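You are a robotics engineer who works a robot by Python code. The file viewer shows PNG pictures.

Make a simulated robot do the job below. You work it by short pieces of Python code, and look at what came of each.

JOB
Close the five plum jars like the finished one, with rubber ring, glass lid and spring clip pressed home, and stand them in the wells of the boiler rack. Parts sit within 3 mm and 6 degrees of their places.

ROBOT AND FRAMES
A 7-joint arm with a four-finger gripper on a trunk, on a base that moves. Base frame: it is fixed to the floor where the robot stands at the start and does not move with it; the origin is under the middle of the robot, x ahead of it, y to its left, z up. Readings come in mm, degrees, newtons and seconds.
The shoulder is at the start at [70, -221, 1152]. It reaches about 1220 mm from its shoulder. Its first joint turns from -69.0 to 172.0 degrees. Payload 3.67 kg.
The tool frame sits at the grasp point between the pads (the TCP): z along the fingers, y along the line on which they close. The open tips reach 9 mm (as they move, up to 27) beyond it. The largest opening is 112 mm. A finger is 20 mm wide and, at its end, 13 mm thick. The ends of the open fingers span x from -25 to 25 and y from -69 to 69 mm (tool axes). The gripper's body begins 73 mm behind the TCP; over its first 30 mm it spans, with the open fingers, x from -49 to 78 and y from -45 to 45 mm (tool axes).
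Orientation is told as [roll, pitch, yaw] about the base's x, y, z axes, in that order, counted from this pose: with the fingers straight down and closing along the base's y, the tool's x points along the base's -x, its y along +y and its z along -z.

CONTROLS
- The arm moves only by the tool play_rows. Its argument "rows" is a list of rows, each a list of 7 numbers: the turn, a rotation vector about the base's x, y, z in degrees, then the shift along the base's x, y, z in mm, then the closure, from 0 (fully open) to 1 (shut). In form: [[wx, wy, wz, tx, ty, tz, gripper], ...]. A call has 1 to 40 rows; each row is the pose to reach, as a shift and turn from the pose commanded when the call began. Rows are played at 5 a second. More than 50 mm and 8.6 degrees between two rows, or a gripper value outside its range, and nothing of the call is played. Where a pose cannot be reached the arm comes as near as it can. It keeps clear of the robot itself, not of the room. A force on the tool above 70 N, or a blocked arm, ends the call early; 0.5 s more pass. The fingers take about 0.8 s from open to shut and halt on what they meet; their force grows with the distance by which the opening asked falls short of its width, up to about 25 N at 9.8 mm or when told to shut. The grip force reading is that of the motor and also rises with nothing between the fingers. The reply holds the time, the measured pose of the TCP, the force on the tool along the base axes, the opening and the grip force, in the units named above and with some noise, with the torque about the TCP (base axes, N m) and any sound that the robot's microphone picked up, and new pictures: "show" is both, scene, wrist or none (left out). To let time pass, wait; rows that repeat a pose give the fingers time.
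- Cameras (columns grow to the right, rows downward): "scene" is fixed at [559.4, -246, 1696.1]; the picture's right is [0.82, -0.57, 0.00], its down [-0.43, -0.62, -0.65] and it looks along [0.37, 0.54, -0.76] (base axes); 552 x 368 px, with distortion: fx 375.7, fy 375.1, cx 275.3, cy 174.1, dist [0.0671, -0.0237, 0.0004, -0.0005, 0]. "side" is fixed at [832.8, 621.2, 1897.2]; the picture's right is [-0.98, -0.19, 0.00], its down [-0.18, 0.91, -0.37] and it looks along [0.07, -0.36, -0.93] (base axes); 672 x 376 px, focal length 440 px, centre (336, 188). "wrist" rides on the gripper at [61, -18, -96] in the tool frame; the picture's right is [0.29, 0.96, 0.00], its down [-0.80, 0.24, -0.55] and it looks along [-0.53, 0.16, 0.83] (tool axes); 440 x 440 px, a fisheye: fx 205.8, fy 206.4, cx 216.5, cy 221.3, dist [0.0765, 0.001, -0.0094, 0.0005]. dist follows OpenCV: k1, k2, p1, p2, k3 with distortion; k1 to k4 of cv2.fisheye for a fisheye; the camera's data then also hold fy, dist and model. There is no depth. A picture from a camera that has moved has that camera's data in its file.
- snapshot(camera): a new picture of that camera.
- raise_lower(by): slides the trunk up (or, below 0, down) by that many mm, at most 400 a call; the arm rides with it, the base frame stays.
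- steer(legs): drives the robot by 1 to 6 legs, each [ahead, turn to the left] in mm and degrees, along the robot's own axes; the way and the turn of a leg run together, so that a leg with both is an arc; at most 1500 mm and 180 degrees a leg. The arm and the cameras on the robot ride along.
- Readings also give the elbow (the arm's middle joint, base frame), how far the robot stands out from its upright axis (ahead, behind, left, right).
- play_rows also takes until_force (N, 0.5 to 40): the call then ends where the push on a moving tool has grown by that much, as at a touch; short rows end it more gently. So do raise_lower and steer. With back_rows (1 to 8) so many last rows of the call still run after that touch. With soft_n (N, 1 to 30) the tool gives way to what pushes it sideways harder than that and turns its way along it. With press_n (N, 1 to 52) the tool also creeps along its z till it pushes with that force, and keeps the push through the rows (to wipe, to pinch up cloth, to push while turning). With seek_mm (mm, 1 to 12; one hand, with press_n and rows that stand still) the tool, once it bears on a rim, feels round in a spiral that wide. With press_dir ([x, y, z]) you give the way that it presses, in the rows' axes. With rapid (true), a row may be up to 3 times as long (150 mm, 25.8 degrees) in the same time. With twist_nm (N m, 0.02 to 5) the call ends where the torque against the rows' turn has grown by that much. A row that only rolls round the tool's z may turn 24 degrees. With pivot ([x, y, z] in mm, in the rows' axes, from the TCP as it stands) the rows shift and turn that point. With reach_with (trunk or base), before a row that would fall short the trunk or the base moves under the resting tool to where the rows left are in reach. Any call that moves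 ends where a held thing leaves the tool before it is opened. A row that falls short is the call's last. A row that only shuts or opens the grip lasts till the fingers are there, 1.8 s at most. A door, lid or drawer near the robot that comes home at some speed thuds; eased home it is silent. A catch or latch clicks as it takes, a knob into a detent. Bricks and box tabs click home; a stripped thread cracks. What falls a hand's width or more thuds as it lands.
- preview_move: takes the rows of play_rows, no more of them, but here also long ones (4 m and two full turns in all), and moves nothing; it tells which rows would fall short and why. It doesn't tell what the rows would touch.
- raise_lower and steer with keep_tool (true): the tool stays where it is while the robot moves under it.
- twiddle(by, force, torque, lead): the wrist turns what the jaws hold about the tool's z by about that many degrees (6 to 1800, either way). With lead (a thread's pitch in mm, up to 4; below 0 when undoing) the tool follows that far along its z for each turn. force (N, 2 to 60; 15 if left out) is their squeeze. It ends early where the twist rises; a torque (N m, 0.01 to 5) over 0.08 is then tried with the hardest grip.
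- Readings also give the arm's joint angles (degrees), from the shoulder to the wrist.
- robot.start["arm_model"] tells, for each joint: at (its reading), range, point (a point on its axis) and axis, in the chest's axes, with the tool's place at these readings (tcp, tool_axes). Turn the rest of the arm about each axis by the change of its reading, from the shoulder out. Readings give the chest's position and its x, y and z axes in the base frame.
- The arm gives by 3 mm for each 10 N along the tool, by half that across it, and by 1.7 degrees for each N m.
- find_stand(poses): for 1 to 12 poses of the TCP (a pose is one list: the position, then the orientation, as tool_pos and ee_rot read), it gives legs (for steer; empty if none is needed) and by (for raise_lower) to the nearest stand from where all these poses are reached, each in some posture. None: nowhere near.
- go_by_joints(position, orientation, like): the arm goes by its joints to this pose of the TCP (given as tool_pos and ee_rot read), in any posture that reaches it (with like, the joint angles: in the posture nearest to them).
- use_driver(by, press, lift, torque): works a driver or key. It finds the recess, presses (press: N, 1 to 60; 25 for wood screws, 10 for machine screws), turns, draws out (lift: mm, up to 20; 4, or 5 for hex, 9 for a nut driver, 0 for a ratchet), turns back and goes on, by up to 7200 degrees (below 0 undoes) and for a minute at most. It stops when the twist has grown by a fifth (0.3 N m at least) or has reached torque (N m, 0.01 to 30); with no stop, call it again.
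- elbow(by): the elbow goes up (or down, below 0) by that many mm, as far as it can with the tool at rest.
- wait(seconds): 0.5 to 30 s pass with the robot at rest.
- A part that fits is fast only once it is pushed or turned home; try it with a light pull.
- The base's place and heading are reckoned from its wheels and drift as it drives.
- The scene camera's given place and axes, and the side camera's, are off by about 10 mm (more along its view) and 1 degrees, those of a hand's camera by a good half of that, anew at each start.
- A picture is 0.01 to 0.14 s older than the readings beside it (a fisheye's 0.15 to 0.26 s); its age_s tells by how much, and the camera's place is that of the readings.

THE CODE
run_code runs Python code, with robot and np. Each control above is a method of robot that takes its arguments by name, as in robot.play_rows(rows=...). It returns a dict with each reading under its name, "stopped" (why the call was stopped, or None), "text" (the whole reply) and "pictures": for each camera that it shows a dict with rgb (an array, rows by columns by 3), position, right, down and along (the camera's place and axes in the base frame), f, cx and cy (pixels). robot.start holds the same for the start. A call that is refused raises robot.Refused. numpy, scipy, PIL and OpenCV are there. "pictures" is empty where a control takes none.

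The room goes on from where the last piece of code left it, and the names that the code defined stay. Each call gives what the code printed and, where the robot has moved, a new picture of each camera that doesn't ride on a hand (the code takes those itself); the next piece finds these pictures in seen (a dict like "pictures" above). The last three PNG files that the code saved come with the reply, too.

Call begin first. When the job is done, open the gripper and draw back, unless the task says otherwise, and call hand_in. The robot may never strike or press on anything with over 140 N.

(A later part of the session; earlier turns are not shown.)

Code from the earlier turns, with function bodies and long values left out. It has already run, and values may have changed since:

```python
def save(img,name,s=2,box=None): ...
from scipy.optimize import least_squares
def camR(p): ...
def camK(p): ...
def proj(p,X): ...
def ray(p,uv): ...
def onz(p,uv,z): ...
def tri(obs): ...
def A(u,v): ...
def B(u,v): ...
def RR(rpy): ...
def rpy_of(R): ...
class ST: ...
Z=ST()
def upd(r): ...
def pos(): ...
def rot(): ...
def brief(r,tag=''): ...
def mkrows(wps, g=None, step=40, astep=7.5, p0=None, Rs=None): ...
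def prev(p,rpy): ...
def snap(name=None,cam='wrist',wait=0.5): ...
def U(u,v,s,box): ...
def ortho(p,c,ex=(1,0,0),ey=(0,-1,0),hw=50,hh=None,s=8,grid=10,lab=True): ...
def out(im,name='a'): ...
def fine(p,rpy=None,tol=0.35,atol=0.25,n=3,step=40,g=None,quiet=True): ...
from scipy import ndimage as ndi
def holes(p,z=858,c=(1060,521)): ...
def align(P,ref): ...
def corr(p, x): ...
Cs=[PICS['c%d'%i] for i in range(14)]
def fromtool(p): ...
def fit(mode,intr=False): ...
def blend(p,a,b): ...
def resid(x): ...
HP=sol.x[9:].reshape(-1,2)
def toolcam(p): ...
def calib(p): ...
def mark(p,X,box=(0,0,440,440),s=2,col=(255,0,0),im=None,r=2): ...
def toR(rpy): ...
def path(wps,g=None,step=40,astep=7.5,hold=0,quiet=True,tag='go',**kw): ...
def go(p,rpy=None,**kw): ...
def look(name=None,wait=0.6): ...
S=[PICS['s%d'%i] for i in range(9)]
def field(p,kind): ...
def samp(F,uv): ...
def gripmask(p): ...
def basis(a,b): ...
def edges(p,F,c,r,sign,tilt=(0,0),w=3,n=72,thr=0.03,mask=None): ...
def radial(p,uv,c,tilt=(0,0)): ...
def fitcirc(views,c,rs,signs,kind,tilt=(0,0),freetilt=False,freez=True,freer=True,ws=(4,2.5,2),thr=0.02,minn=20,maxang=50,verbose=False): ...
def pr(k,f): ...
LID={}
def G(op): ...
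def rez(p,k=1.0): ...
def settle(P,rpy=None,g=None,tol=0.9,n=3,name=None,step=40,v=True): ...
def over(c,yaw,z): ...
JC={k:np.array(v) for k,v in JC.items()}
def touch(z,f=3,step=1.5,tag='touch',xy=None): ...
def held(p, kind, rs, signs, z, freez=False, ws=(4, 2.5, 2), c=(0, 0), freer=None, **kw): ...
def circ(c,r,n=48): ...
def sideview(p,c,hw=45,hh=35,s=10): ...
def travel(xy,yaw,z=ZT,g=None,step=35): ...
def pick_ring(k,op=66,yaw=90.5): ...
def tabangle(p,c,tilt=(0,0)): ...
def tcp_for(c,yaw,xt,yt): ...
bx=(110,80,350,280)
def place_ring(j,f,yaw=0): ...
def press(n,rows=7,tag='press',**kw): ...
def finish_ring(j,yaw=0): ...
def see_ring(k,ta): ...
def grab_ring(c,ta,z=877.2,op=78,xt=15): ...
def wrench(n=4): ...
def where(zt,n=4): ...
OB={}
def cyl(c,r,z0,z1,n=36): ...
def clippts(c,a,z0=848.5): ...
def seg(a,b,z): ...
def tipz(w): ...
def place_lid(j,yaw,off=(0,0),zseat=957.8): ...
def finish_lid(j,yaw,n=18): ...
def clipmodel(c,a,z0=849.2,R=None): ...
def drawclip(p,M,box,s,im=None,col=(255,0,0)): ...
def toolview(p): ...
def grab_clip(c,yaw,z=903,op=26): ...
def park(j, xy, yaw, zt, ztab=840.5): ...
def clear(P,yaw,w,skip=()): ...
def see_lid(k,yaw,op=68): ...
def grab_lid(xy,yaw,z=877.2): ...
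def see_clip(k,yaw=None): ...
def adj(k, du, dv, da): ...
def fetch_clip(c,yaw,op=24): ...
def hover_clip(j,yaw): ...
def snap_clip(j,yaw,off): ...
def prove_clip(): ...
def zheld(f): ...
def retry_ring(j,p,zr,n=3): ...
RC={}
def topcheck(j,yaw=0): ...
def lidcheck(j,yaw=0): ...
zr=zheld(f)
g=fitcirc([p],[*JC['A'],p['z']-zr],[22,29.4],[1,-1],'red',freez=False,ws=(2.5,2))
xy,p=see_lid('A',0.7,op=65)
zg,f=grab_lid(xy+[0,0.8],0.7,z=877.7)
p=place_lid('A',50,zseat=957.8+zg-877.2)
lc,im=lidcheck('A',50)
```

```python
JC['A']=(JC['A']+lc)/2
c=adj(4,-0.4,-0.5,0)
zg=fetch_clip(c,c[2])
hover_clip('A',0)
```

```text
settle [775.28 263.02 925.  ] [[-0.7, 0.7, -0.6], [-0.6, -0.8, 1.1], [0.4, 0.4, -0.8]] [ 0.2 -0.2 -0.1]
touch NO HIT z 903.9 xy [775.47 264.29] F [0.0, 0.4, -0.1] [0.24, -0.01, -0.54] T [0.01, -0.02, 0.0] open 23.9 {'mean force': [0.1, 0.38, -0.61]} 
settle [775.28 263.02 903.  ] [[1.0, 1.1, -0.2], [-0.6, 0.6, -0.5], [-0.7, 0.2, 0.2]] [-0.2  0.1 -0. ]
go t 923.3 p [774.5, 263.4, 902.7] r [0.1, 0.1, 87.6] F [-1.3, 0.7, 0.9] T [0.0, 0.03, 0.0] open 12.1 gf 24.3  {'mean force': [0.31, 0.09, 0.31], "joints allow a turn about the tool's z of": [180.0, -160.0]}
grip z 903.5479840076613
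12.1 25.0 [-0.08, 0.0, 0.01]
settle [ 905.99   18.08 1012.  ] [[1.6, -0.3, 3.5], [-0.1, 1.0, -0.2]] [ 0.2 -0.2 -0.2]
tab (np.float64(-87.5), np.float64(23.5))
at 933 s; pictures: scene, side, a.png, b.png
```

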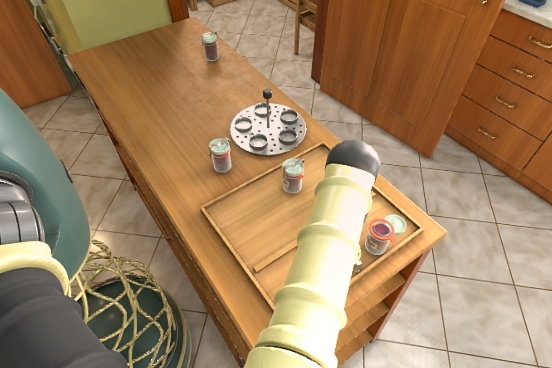

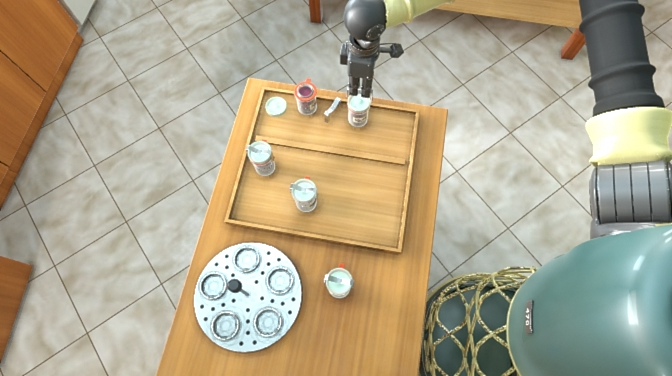

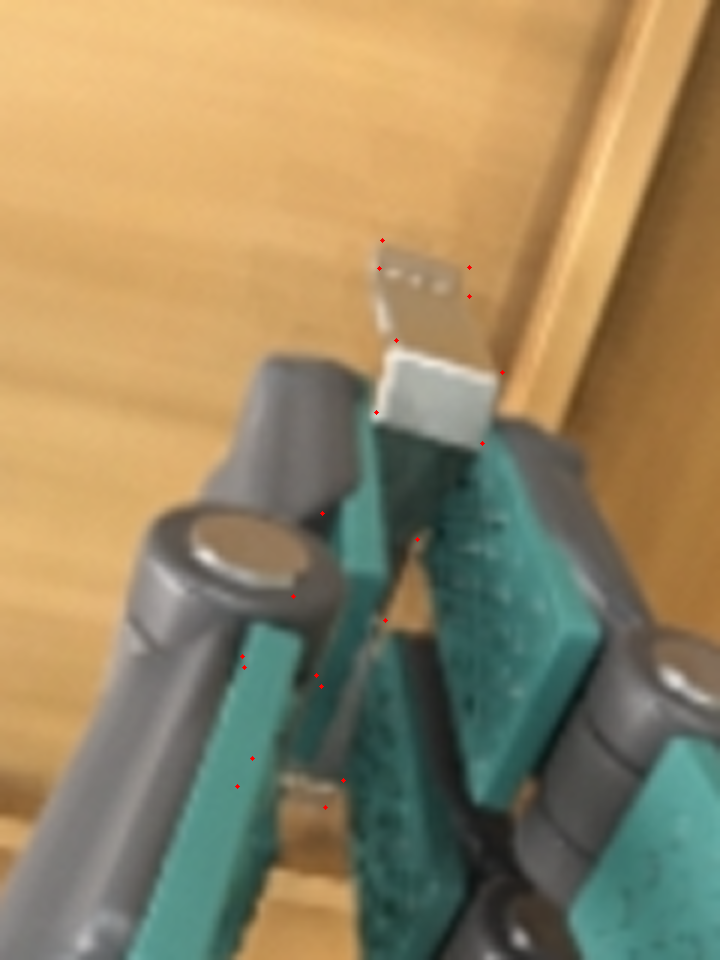

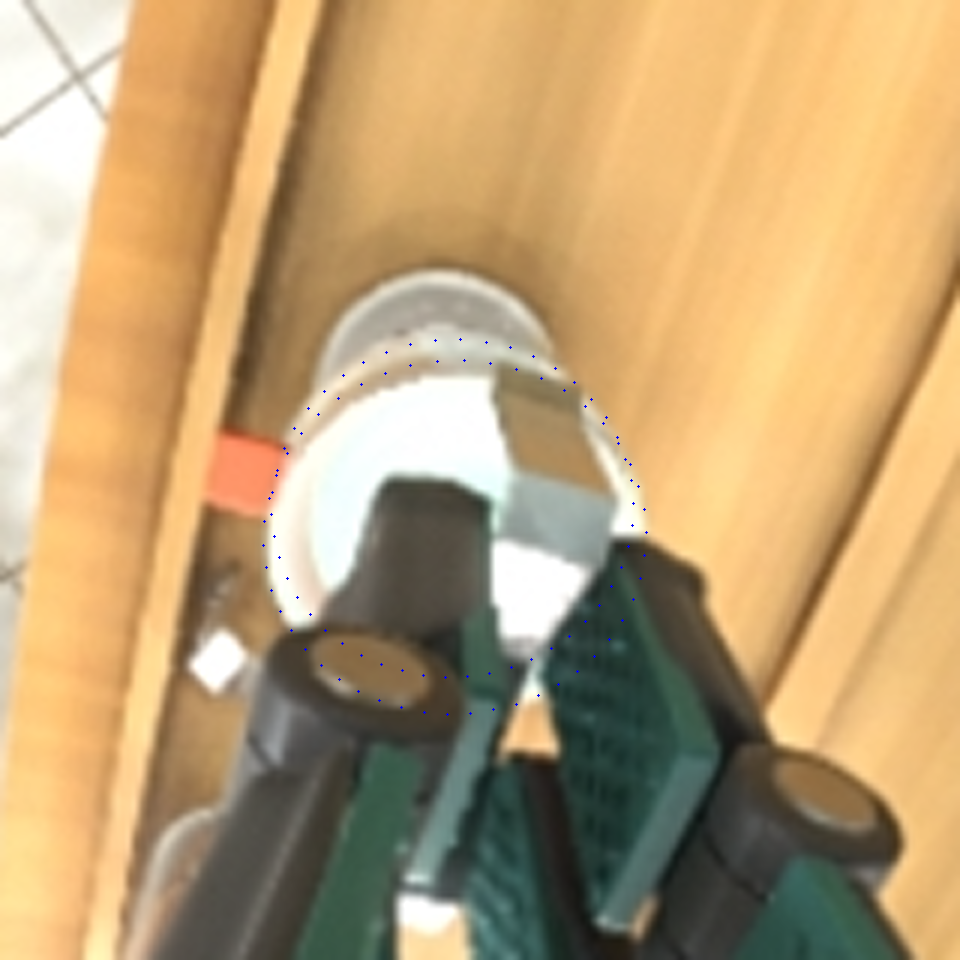

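```python
p=snap_clip('A',0,[-0.4,0.2])
if p['hit'] and p['z']<972.5:
    z0=prove_clip()
    p=park('A',[850,260],0,p['z'],ztab=849.2)
    OB.pop('clip4'); OB['jarA']=np.vstack([cyl([850,260],26.5,849,918),cyl([850,260],35,918,954)])
```

```text
settle [ 905.59   18.28 1001.  ] [[0.1, 1.5, -0.7], [-0.2, -1.0, -0.6], [-1.0, 0.2, -0.7], [0.2, -0.6, -0.5]] [0.1 0.1 0.3]
touch hit z 969.2 xy [906.11  17.86] F [0.4, -0.6, -0.9] [-0.2, -0.3, -0.64] T [0.01, 0.02, 0.04] open 12.1 {'heard': 'snap'} stopped in row 36: the force on the tool changed by as much 
press t 947.5 p [905.6, 18.2, 969.8] r [0.0, 0.1, 0.3] F [0.9, -1.4, 13.2] T [0.01, 0.09, 0.02] open 12.1 gf 24.9  {'mean force': [0.36, -1.73, 12.8], "joints allow a turn about the tool's z of": [250.0, -200.0]}
go t 950.9 p [905.0, 16.1, 975.0] r [0.1, 0.2, 0.3] F [0.6, 0.6, -2.9] T [0.0, -0.02, 0.02] open 12.1 gf 25.0  {'mean force': [0.02, -0.25, -3.05], "joints allow a turn about the tool's z of": [250.0, -200.0]}
hanging [ 0.01 -0.15 -3.03] [0.01 0.   0.01]
touch hit z 970.0 xy [850.71 258.79] F [-0.2, 0.3, -2.0] [-0.31, 0.24, -2.16] T [0.02, 0.03, -0.05] open 12.1 {} stopped in row 11: the force on the tool changed by as much
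at 967 s; pictures: scene, side, a.png
```

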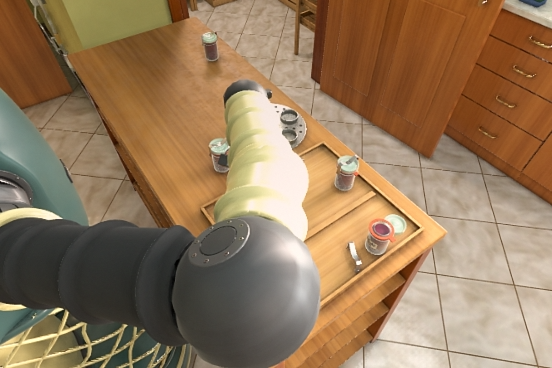

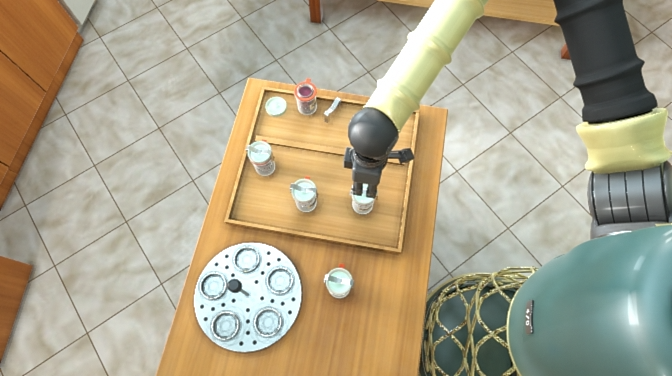

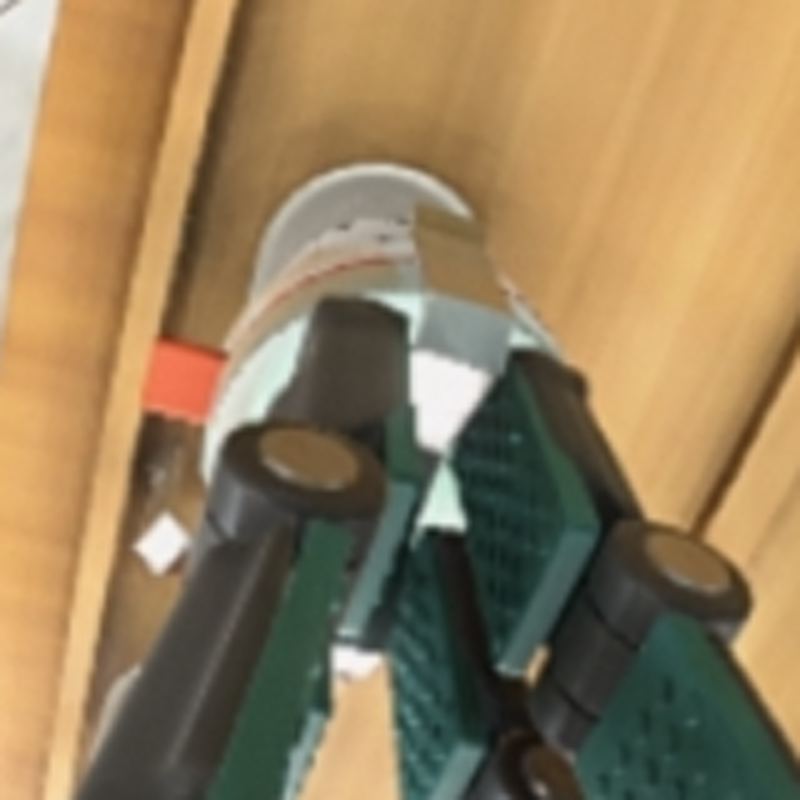

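```python
LID['B']['c'][:2]=[1133.0,23.3]
print(clear(np.r_[LID['B']['c'][:2],877.5],0.7,66,['lidB','rim']))
xy,p=see_lid('B',0.7,op=65)
zg,f=grab_lid(xy+[0,0.5],0.7,z=877.2)
JC['B']=JC['B']+0.2*RC['B']
p=place_lid('B',50,zseat=957.8+zg-877.2)
go(Z.cp+[0,0,-2],hold=2); where(27)
```

```text
(17.5, 'jarB')
settle [1133.    23.3  905. ] [[-4.2, 1.1, -2.3], [1.6, 0.6, 1.0]] [-0.4  0.1  0. ]
lid {'c': array([1134.84,   24.93,  856.5 ]), 'tilt': array([0., 0.]), 'r': array([30.06]), 'nv': 1, 'n': 72, 'res': 0.18}
settle [1133.92   24.62  893.  ] [[-0.0, -0.3, 2.2], [0.3, 2.0, -0.0]] [ 0.1 -0.   0.1]
touch NO HIT z 877.6 xy [1135.54   25.2 ] F [0.0, 0.3, 0.5] [0.23, 0.06, 0.0] T [-0.01, -0.02, 0.01] open 64.2 {'mean force': [0.2, -0.17, -0.24]} 
settle [1133.92   24.62  877.2 ] [[1.4, -1.2, 0.1], [-1.8, -0.9, 0.3]] [ 0.2 -0.   0. ]
go t 983.7 p [1134.3, 24.9, 877.5] r [0.1, -0.4, 0.8] F [-0.4, -0.5, 0.4] T [0.0, 0.04, 0.02] open 56.3 gf 15.2  {'mean force': [-0.17, -0.05, 0.26], "joints allow a turn about the tool's z of": [230.0, -190.0]}
grip z 877.4998574598812
56.3 14.9 [0.36, -0.07, -0.77]
held {'c': array([ -0.51,  -0.55, -20.3 ]), 'tilt': array([0., 0.]), 'r': array([30.89]), 'nv': 1, 'n': 43, 'res': 0.32}
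settle [1049.21    7.43  966.1 ] [[-1.3, 1.7, -1.5], [0.5, -0.2, 0.2]] [ 0.2 -0.1 -0.2]
touch hit z 958.7 xy [1049.91    7.98] F [0.2, -0.3, 0.0] [0.3, -0.46, -0.41] T [-0.03, 0.04, -0.03] open 56.3 {} stopped in row 12: the force on the tool changed by as much 
F [-0.6   0.62  2.9 ] T [ 62.5 -35.   12.5] contact rel TCP 17.7 15.7 pos [1050.3, 7.9, 957.8]
at 1000 s; pictures: scene, side, b.png, a.png
```

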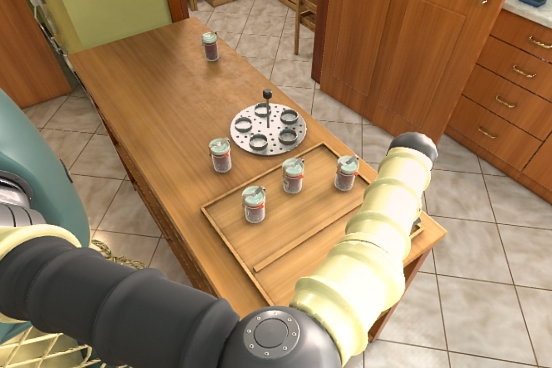

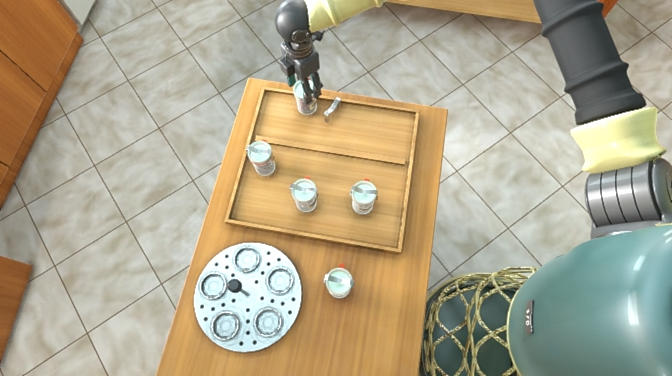

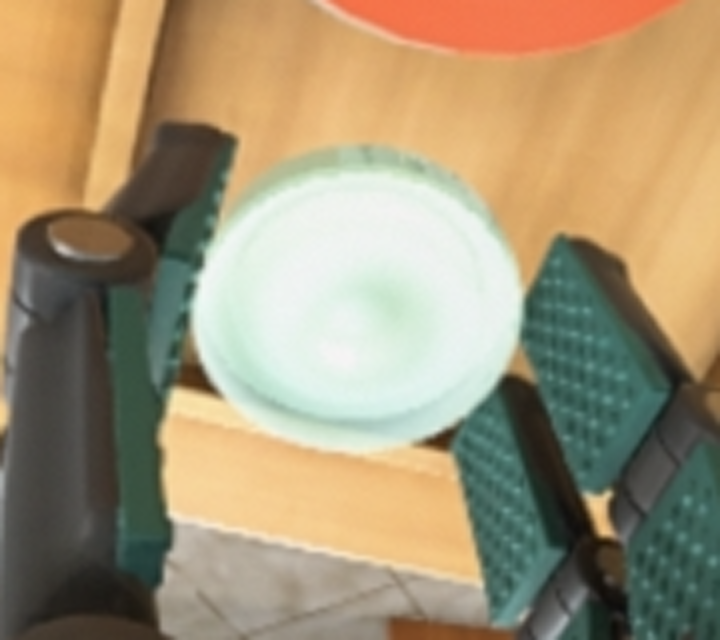

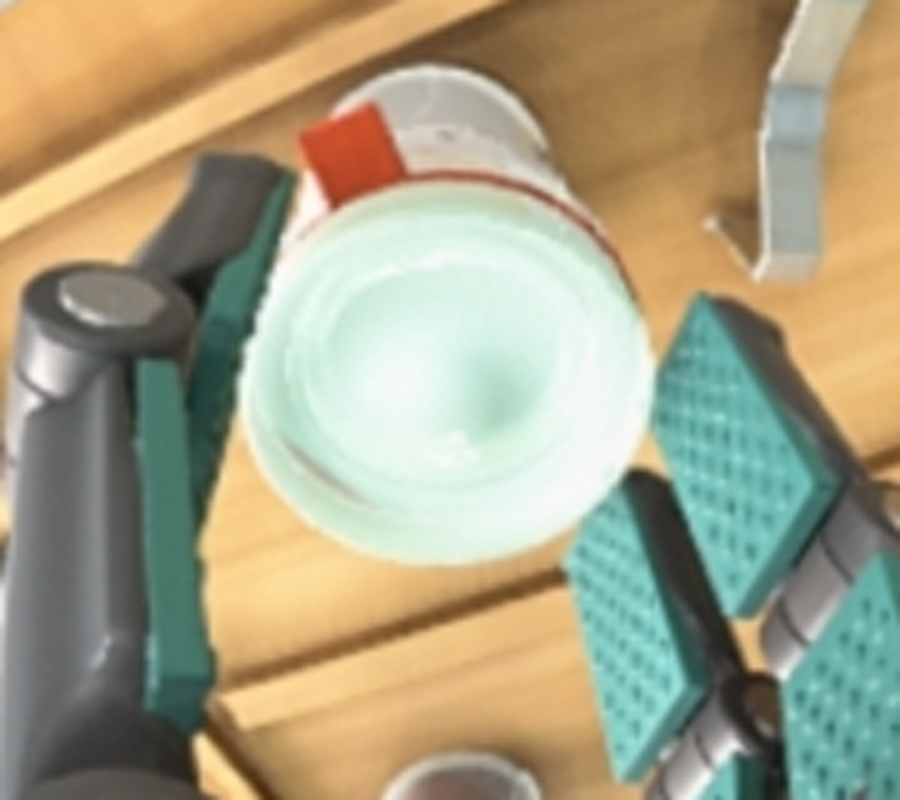

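```python
out(finish_lid('B',50),'a')
OB.pop('lidB'); OB['jarB']=np.vstack([cyl(JC['B'],26.5,849,918),cyl(JC['B'],30,918,943)])
lc,im=lidcheck('B',60); out(im,'c'); print(JC['B'])
out(see_clip(5),'b')
```

```text
settle [1049.21    7.43  976.  ] [[-0.5, -1.1, -0.6], [0.2, 0.2, 0.5]] [-0.1 -0.3  0.1]
touch hit z 967.4 xy [1049.      7.31] F [-0.8, 0.1, 1.4] [-0.21, -0.03, 1.22] T [0.0, 0.03, 0.01] open 42.1 {} stopped in row 11: the force on the tool changed by as much 
lid top 941.1888596211517
press t 1011.8 p [1048.8, 8.2, 967.5] r [-0.4, -0.2, 50.1] F [0.5, -2.8, 19.0] T [-0.1, 0.06, 0.0] open 43.1 gf 1.9  {'mean force': [-0.4, -2.21, 14.93], "joints allow a turn about the tool's z of": [290.0, -150.0]}
rez (array([ 0.28,  0.76, -3.93]), array([ 0.16, -0.04,  0.08]))
lid {'c': array([1049.72,    7.88,  940.  ]), 'tilt': array([0., 0.]), 'r': array([29.34]), 'nv': 1, 'n': 72, 'res': 0.07}
lid {'c': array([1050.85,    6.49,  940.  ]), 'tilt': array([0., 0.]), 'r': array([29.25]), 'nv': 1, 'n': 72, 'res': 0.07}
[1049.21    7.43]
clearance (4.6, 'jarB')
settle [977.77  86.34 985.  ] [[-0.5, -2.3, -0.2]] [-0.2  0.1 -0.1]
[ 977.56   10.16 1089.56]
at 1020 s; pictures: scene, side, a.png, c.png, b.png
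```

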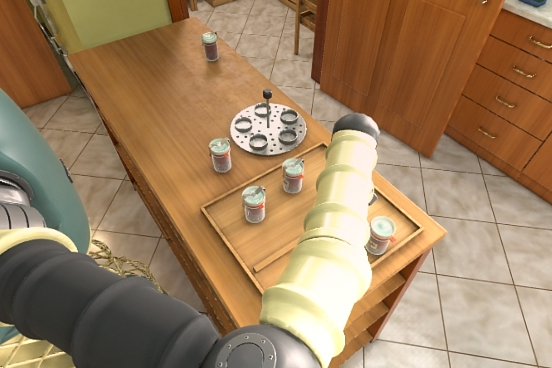

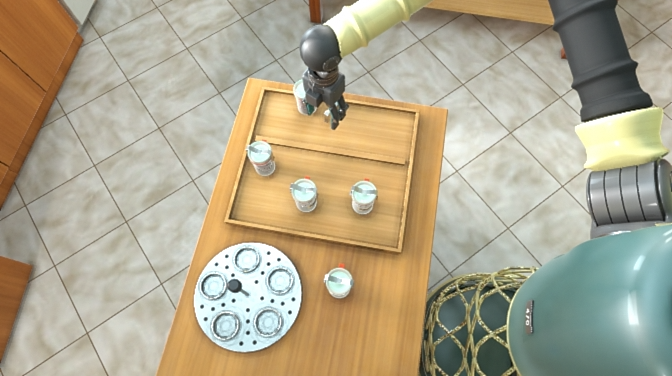

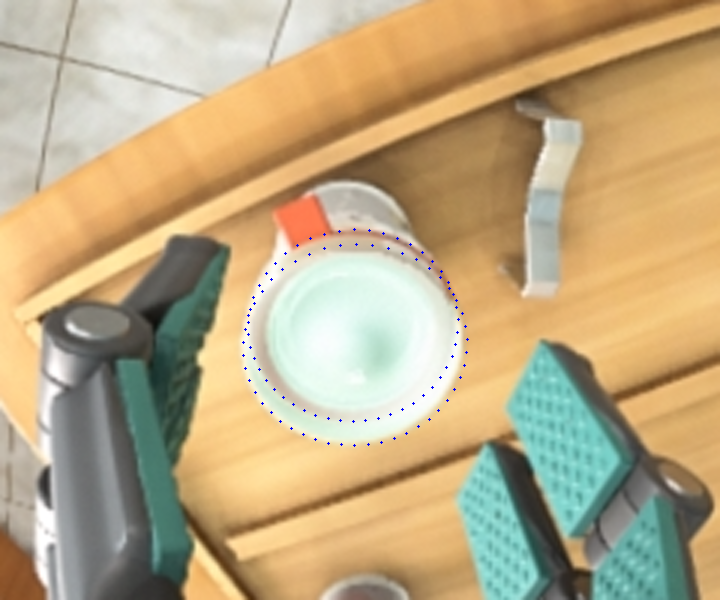

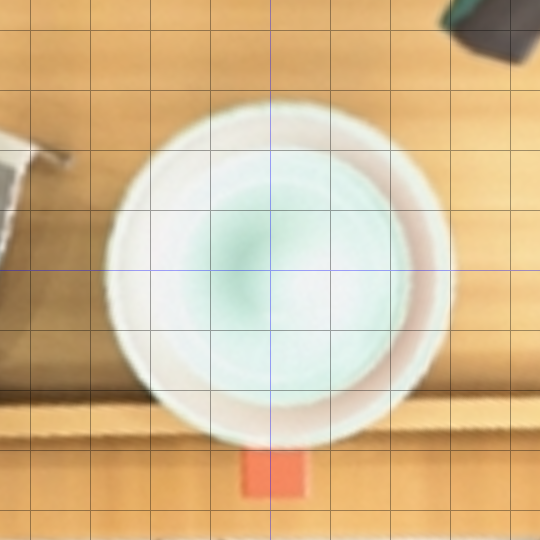

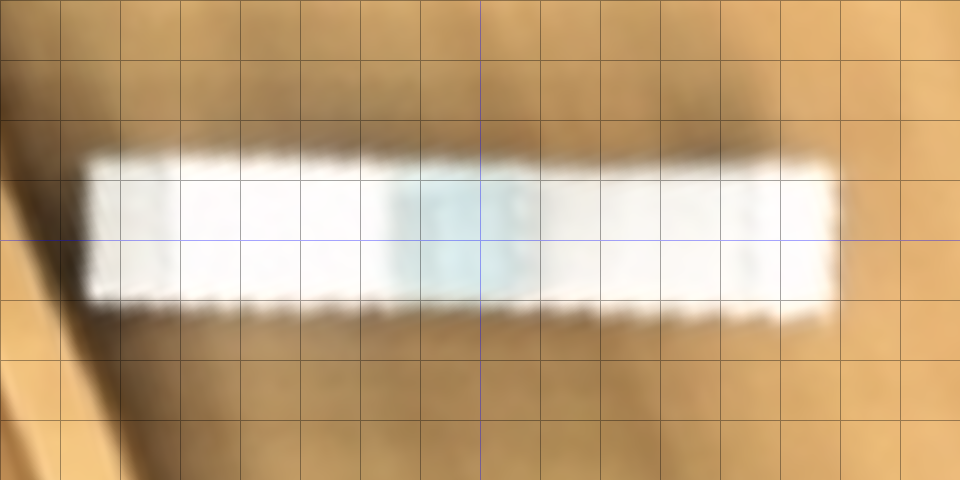

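```python
JC['B']=(JC['B']+lc)/2
c=adj(5,-1.2,-0.4,-1.0)
zg=fetch_clip(c,c[2],op=22)
hover_clip('B',-1)
```

```text
settle [977.17  11.14 925.  ] [[1.8, 1.4, 1.4], [0.9, -0.3, -0.6], [-0.6, 0.3, 0.0]] [-0.2  0.1  0.4]
touch NO HIT z 904.5 xy [976.32  11.11] F [0.9, -0.8, 0.1] [0.06, -0.05, -0.28] T [0.02, -0.05, -0.03] open 22.0 {'mean force': [-0.21, -0.64, -0.27]} 
settle [977.17  11.14 903.  ] [[-1.7, -0.4, -0.5], [0.0, 1.3, 0.1], [1.2, -0.1, -0.1]] [-0.   0.3 -0.1]
go t 1034.6 p [979.1, 11.3, 903.3] r [0.4, 0.0, 66.4] F [-0.3, 0.2, 1.1] T [0.02, -0.01, 0.01] open 12.3 gf 25.4  {'mean force': [-0.02, -0.08, 0.02], "joints allow a turn about the tool's z of": [310.0, -140.0]}
grip z 903.8031952336278
12.3 25.3 [-0.01, 0.47, -0.15]
settle [1049.75    7.3  1012.  ] [[-0.8, -1.3, 0.1], [-0.5, -0.4, -0.7]] [ 0.1 -0.2  0. ]
tab (np.float64(-91.5), np.float64(20.5))
at 1043 s; pictures: scene, side, a.png, b.png
```

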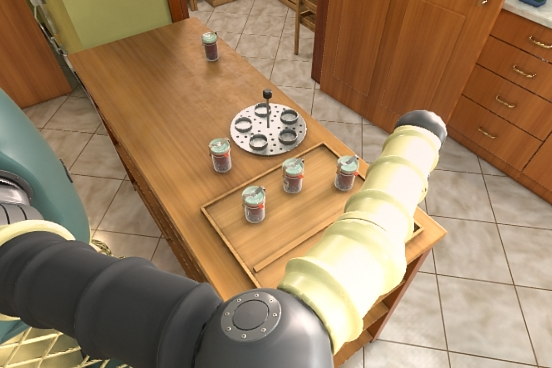

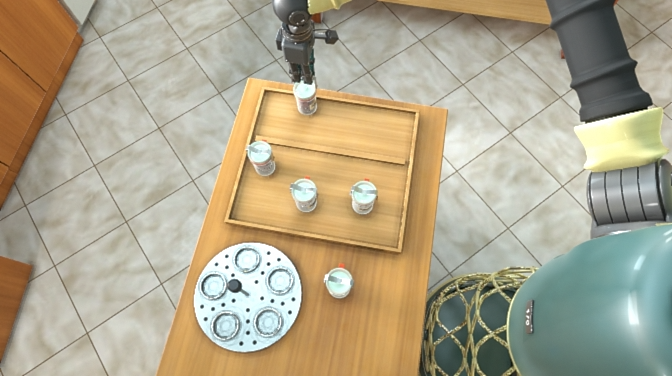

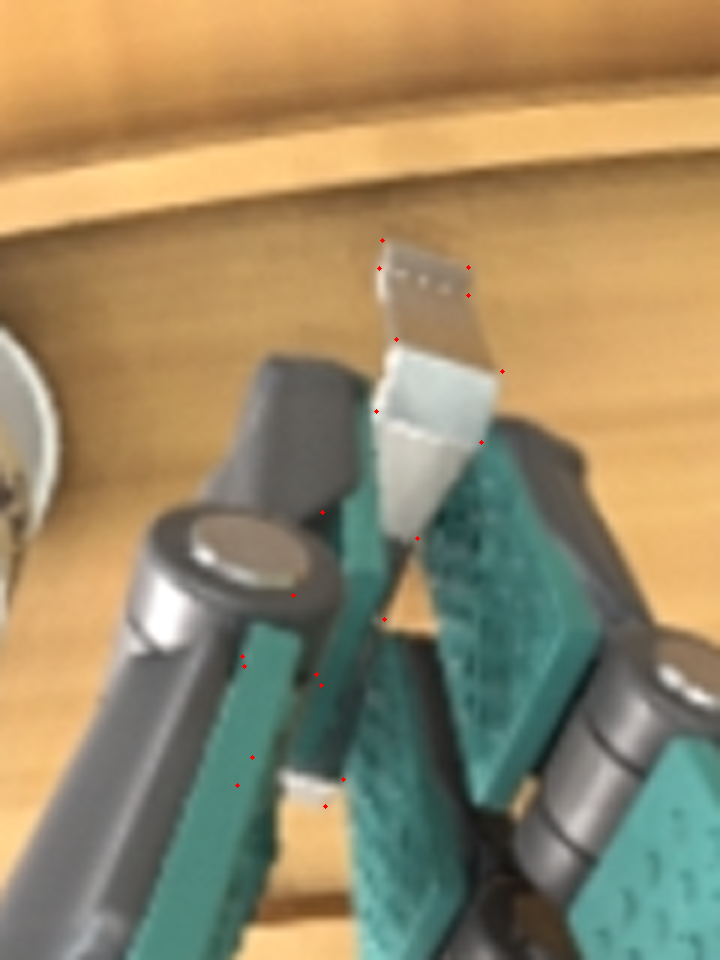

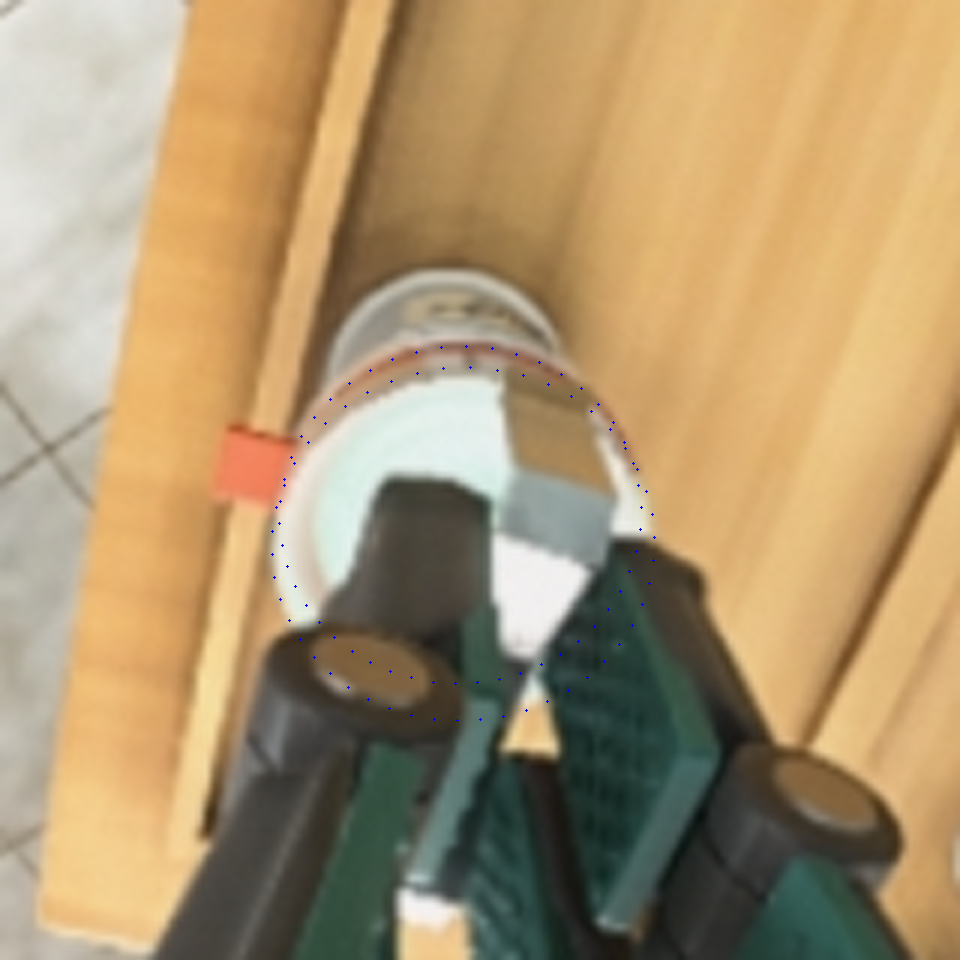

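```python
p=snap_clip('B',-1.3,[-0.3,0.0]); zB=p['z']
if p['hit'] and p['z']<972.5:
    z0=prove_clip()
CC=[calib(q) for q in Cs]
print(HP.mean(0))
ims=[ortho(CC[i],[1071,531,z],hw=125,s=3.5) for i,z in((0,864),(2,864))]
out(np.hstack(ims),'b')
```

```text
settle [1049.45    7.3  1001.  ] [[-0.8, 2.2, 0.8], [2.5, -0.3, 0.2], [-1.4, -0.1, 0.7], [-0.2, -0.3, -0.8]] [ 0.5  0.  -0. ]
touch hit z 969.1 xy [1050.31    7.49] F [-0.7, -0.6, 1.6] [-0.79, 0.53, 1.44] T [0.03, 0.02, -0.02] open 12.3 {'heard': 'snap'} stopped in row 34: the force on the tool changed by as much 
press t 1058.1 p [1051.0, 7.6, 968.5] r [0.2, -0.1, -1.4] F [-2.9, -0.5, 13.7] T [-0.05, 0.05, -0.01] open 12.3 gf 25.0  {'mean force': [-2.06, -0.94, 11.51], "joints allow a turn about the tool's z of": [230.0, -200.0]}
go t 1061.1 p [1051.8, 6.0, 973.2] r [0.3, 0.0, -1.4] F [0.6, 1.1, -2.5] T [0.0, 0.01, 0.03] open 12.3 gf 25.0  {'mean force': [-0.17, 0.36, -2.79], "joints allow a turn about the tool's z of": [230.0, -200.0]}
hanging [ 0.04  0.18 -3.1 ] [ 0.02 -0.01 -0.01]
[1076.69  526.64]
at 1062 s; pictures: scene, side, a.png, b.png
```

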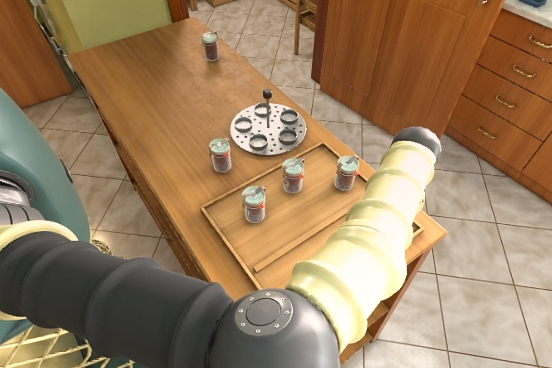

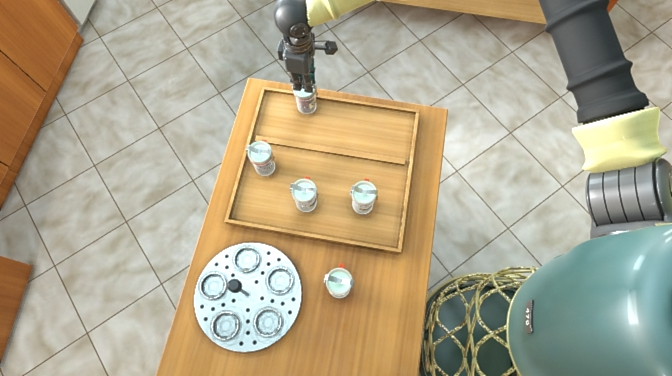

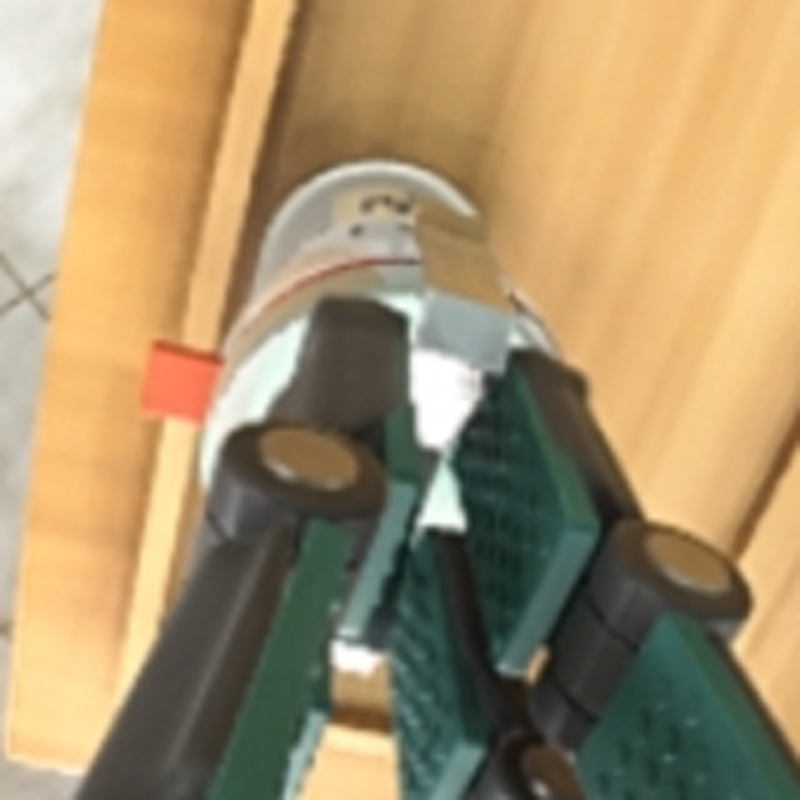

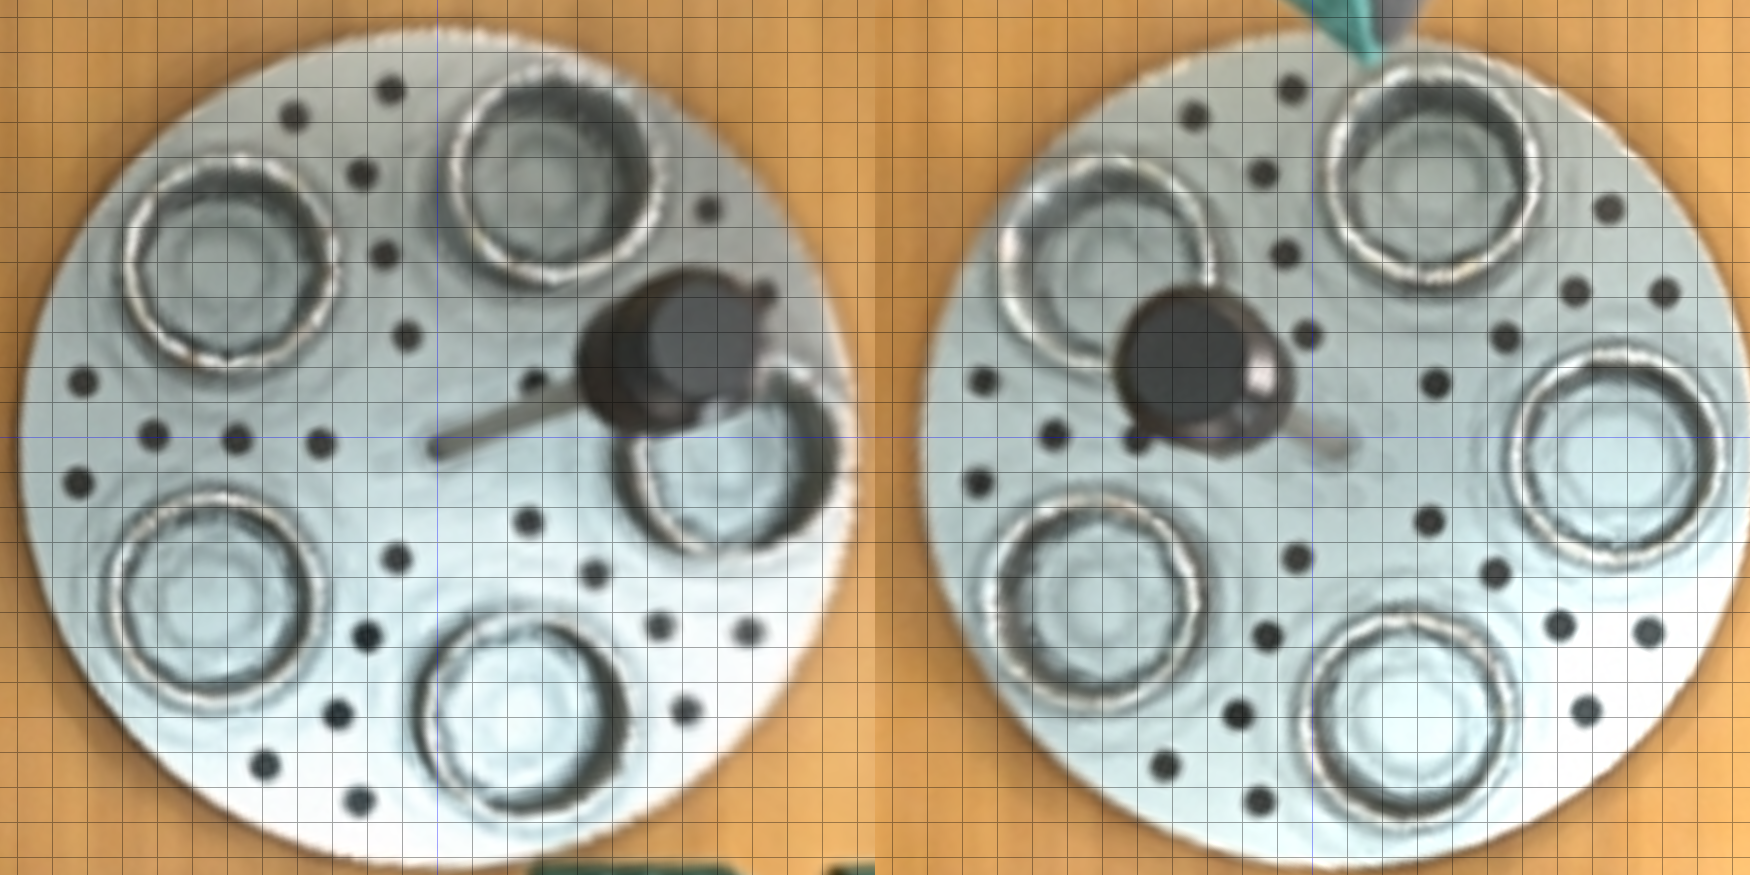

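```python
def ridge(p,F,c,r,w=3,n=48,mask=None):
    o=[]; rs=np.arange(r-w-1.5,r+w+1.51,.25)
    for ph in np.linspace(0,2*np.pi,n,endpoint=False):
        d=np.array([np.cos(ph),np.sin(ph),0]); uv=proj(p,c+rs[:,None]*d)
        if uv.min()<1 or uv.max()>438: continue
        if mask is not None and mask[np.round(uv[:,1]).astype(int),np.round(uv[:,0]).astype(int)].any(): continue
        g=-ndi.gaussian_filter1d(samp(F,uv),5,order=2,mode='nearest')*16; k=g[6:-6].argmax()+6
        if 6<k<len(rs)-7 and g[k]>0.02: o.append(proj(p,c+rs[k]*d)[0])
    return np.array(o).reshape(-1,2)
def wellc(x): 
    a=np.radians(x[2]+72*np.arange(5)); return np.c_[x[0]+x[3]*np.cos(a),x[1]+x[3]*np.sin(a),np.full(5,x[4])]
x=np.array([1075.5,528,-2,82,868,29.5])
for p in CC: p['mask']=gripmask(p); p['L']=field(p,'lum')
for w in (5,3,2):
    E=[(p,k,ridge(p,p['L'],wellc(x)[k],x[5],w,mask=p['mask'])) for p in CC for k in range(5)]; E=[e for e in E if len(e[2])>20]
    s=least_squares(lambda x:np.concatenate([radial(p,e,wellc(x)[k])-x[5] for p,k,e in E]),x,loss='cauchy',f_scale=0.6); x=s.x; print(x,len(E),np.median(np.abs(s.fun)))
WX=x.copy(); WELL=wellc(x); print(WELL)
for k in range(5):
    s=least_squares(lambda c:np.concatenate([radial(p,e,np.r_[c,x[4]])-x[5] for p,kk,e in E if kk==k]),WELL[k,:2],loss='cauchy',f_scale=0.6); print(k,s.x-WELL[k,:2])
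ims=[]
for i,k in ((7,3),(2,0),(1,4)):
    ims.append(ortho(CC[i],WELL[k],hw=42,s=7))
out(np.hstack(ims))
```

```text
[1076.52  529.07   -2.58   82.17  864.62   29.2 ] 65 0.31315576090284836
[1076.53  529.09   -2.58   82.17  864.56   29.2 ] 65 0.268626658666264
[1076.54  529.09   -2.58   82.17  864.59   29.21] 65 0.26427792948895856
[[1158.62  525.39  864.59]
 [1105.42  606.02  864.59]
 [1012.3   580.33  864.59]
 [1007.95  483.83  864.59]
 [1098.38  449.88  864.59]]
0 [-0.02  0.04]
1 [0.03 0.1 ]
2 [ 0.07 -0.06]
3 [-0.02 -0.05]
4 [-0.09  0.02]
at 1062 s; pictures: a.png
```

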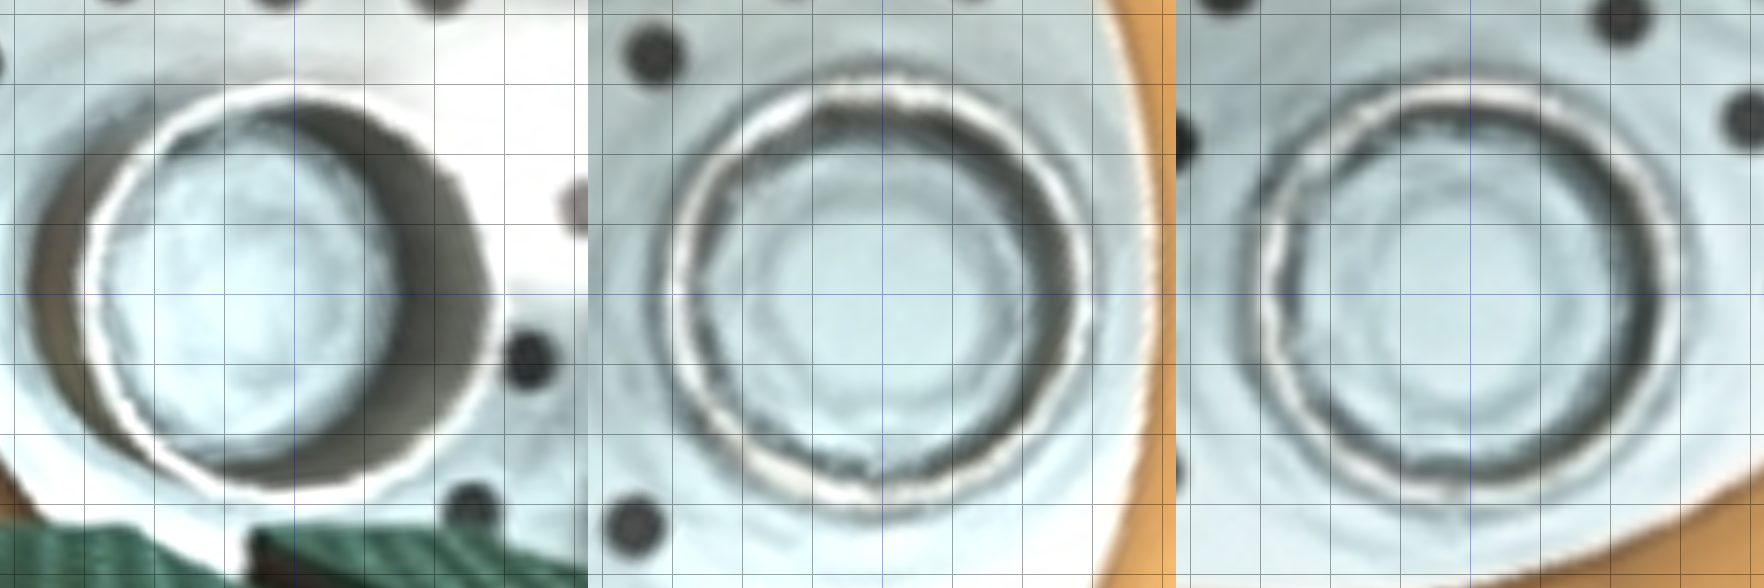

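```python
def to_well(k,yaw,zt,off=(0,0),via=()):
    xy=WELL[k,:2]+np.array(off)
    go([*Z.cp[:2],1092],step=15)
    for v in list(via)+[xy]:
        go([*v,1092],[0,0,yaw],step=22,astep=4)
    rez(look())
    go([*xy,zt+35],step=15,hold=1); rez(look())
    p=settle([*xy,zt+21],[0,0,yaw],step=5,tol=0.8,n=4)
    wb=(160,90,300,220)
    im=mark(p,circ(WELL[k],29.2),wb,7,(255,0,0),r=1)
    im=mark(p,circ([*(p['est'][:2]-np.array(off)),p['est'][2]-(zt-849.2)+2.5],26.3),wb,7,(0,0,255),im,r=1)
    out(im,'a'); return p
prev([1158,525,1092],[0,0,0])
p=to_well(0,-1.3,zB,off=(0.5,0.1))
```

```text
every row is in reach
settle [1159.12  525.49  990.12] [[1.1, -0.4, 0.0], [0.1, -0.4, -0.7], [0.2, 1.1, 0.4], [-0.1, 0.2, 1.2]] [ 0.  -0.1 -0.2]
at 1078 s; pictures: scene, side, a.png
```

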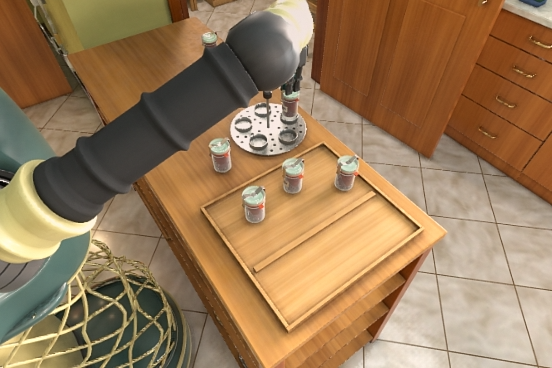

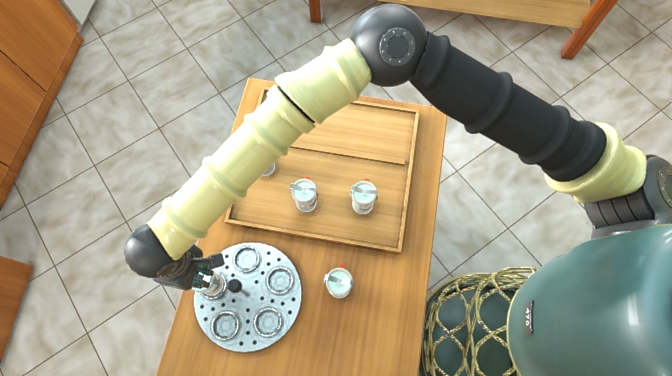

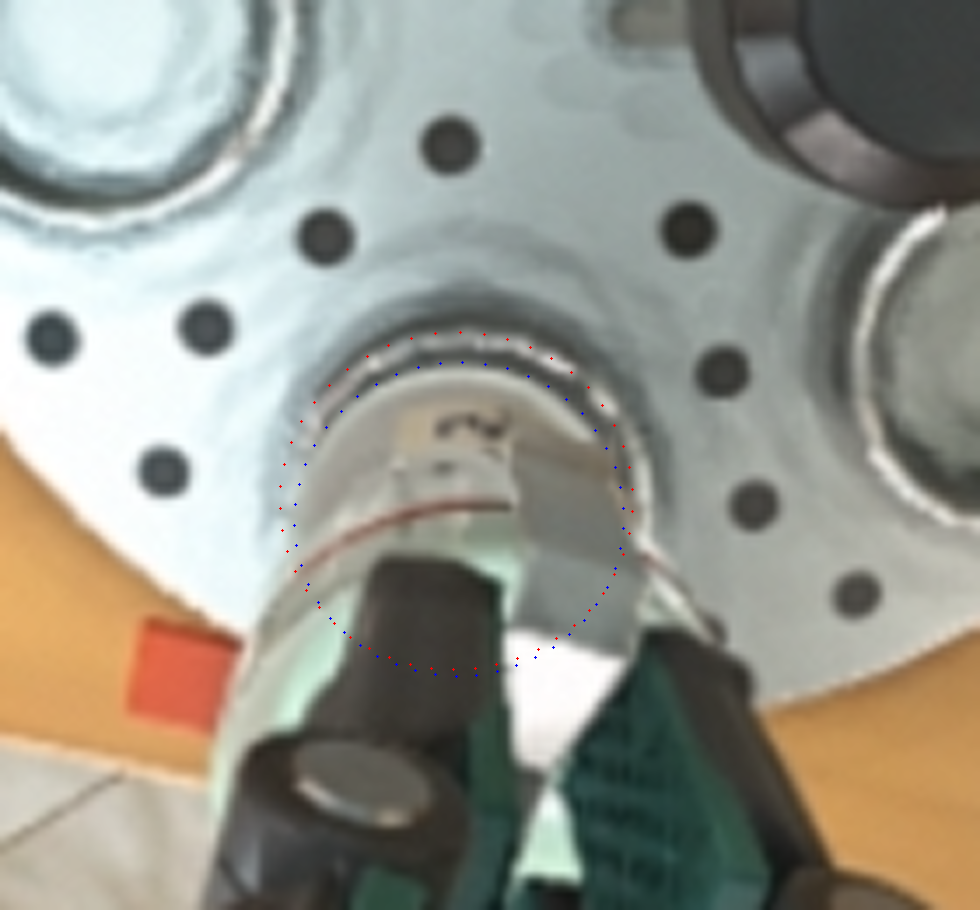

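```python
def rackshift(p,v=True):
    Hh,im=holes(p,z=849.2,c=(1076,529)); P=Hh[:,:2]
    d=np.linalg.norm(P[:,None]-HP[None],axis=2); j=d.argmin(1); ok=d.min(1)<6
    P=P[ok]; Q=HP[j[ok]]
    c0=WX[:2]; cam=np.array(p['position'][:2])
    def f(x):
        a=np.radians(x[2]); Rm=np.array([[np.cos(a),-np.sin(a)],[np.sin(a),np.cos(a)]])
        Y=(Q-c0)@Rm.T+c0+x[:2]; return np.r_[(cam+(Y-cam)*(1+x[3]/100)-P).ravel(),x[2]*0.5,x[3]*0.5]
    s=least_squares(f,np.zeros(4),loss='cauchy',f_scale=0.4)
    if v: print('rack shift',s.x,'n',len(P),'res',np.median(np.abs(s.fun)).round(2))
    a=np.radians(s.x[2]); Rm=np.array([[np.cos(a),-np.sin(a)],[np.sin(a),np.cos(a)]])
    return (WELL[:,:2]-c0)@Rm.T+c0+s.x[:2]
W=rackshift(p); print(W[0]-WELL[0,:2],p['e1'],p['e2'],p['a1'],p['a2'],Z.r['robot x, y, heading'])
for i in (0,1,2): rackshift(CC[i])
```

```text
rack shift [ 0.23  1.75 -0.13  0.6 ] n 6 res 0.07
[0.22 1.56] [ 0.88 -0.19  1.18] [-1.1   0.55  1.23] [-0.  -0.1 -0.2] [ 0.02 -0.07 -0.12] [303.3, 480.2, 0.8]
rack shift [-0.28  0.53 -0.01 -0.09] n 16 res 0.07
rack shift [-0.13 -0.23  0.03  0.07] n 19 res 0.09
rack shift [-0.1   0.25 -0.05 -0.05] n 11 res 0.08
at 1078 s; pictures: none, as the robot has not moved
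```

```python
TC=toolcam(S[0])
def inpic(p,Xt): return np.array(p['position'])+camR(p).T@(camR(TC)@(np.array(Xt,float)-TC['position']))
def servo_well(k,Xt,p,n=4,tol=0.6):
    for i in range(n):
        W=rackshift(p); e=W[k]-inpic(p,Xt)[:2]; print('err',e)
        if np.linalg.norm(e)<tol: break
        go(Z.cp+np.r_[e*0.8,0],hold=2); p=look()
    wb=(160,90,300,220)
    im=mark(p,circ([*rackshift(p,False)[k],864.6],29.2),wb,6,(255,0,0),r=1)
    im=mark(p,circ(inpic(p,Xt)+[0,0,2.5],26.3),wb,6,(0,0,255),im,r=1); out(im,'a')
    return p
XtB=[0.5,-0.1,zB-849.2]
p=servo_well(0,XtB,p)
p=touch(zB-5,4,step=1); save(p,'b',6,(160,90,300,220))
```

```text
rack shift [ 0.23  1.75 -0.13  0.6 ] n 6 res 0.07
err [0.17 1.33]
rack shift [-0.48  0.94 -0.19  0.59] n 5 res 0.05
err [-0.07  0.25]
touch hit z 971.1 xy [1158.91  525.98] F [-0.6, 0.2, -2.5] [-0.45, 0.19, -1.32] T [0.04, 0.0, 0.0] open 12.3 {} stopped in row 23: the force on the tool changed by as much
at 1085 s; pictures: scene, side, a.png, b.png
```

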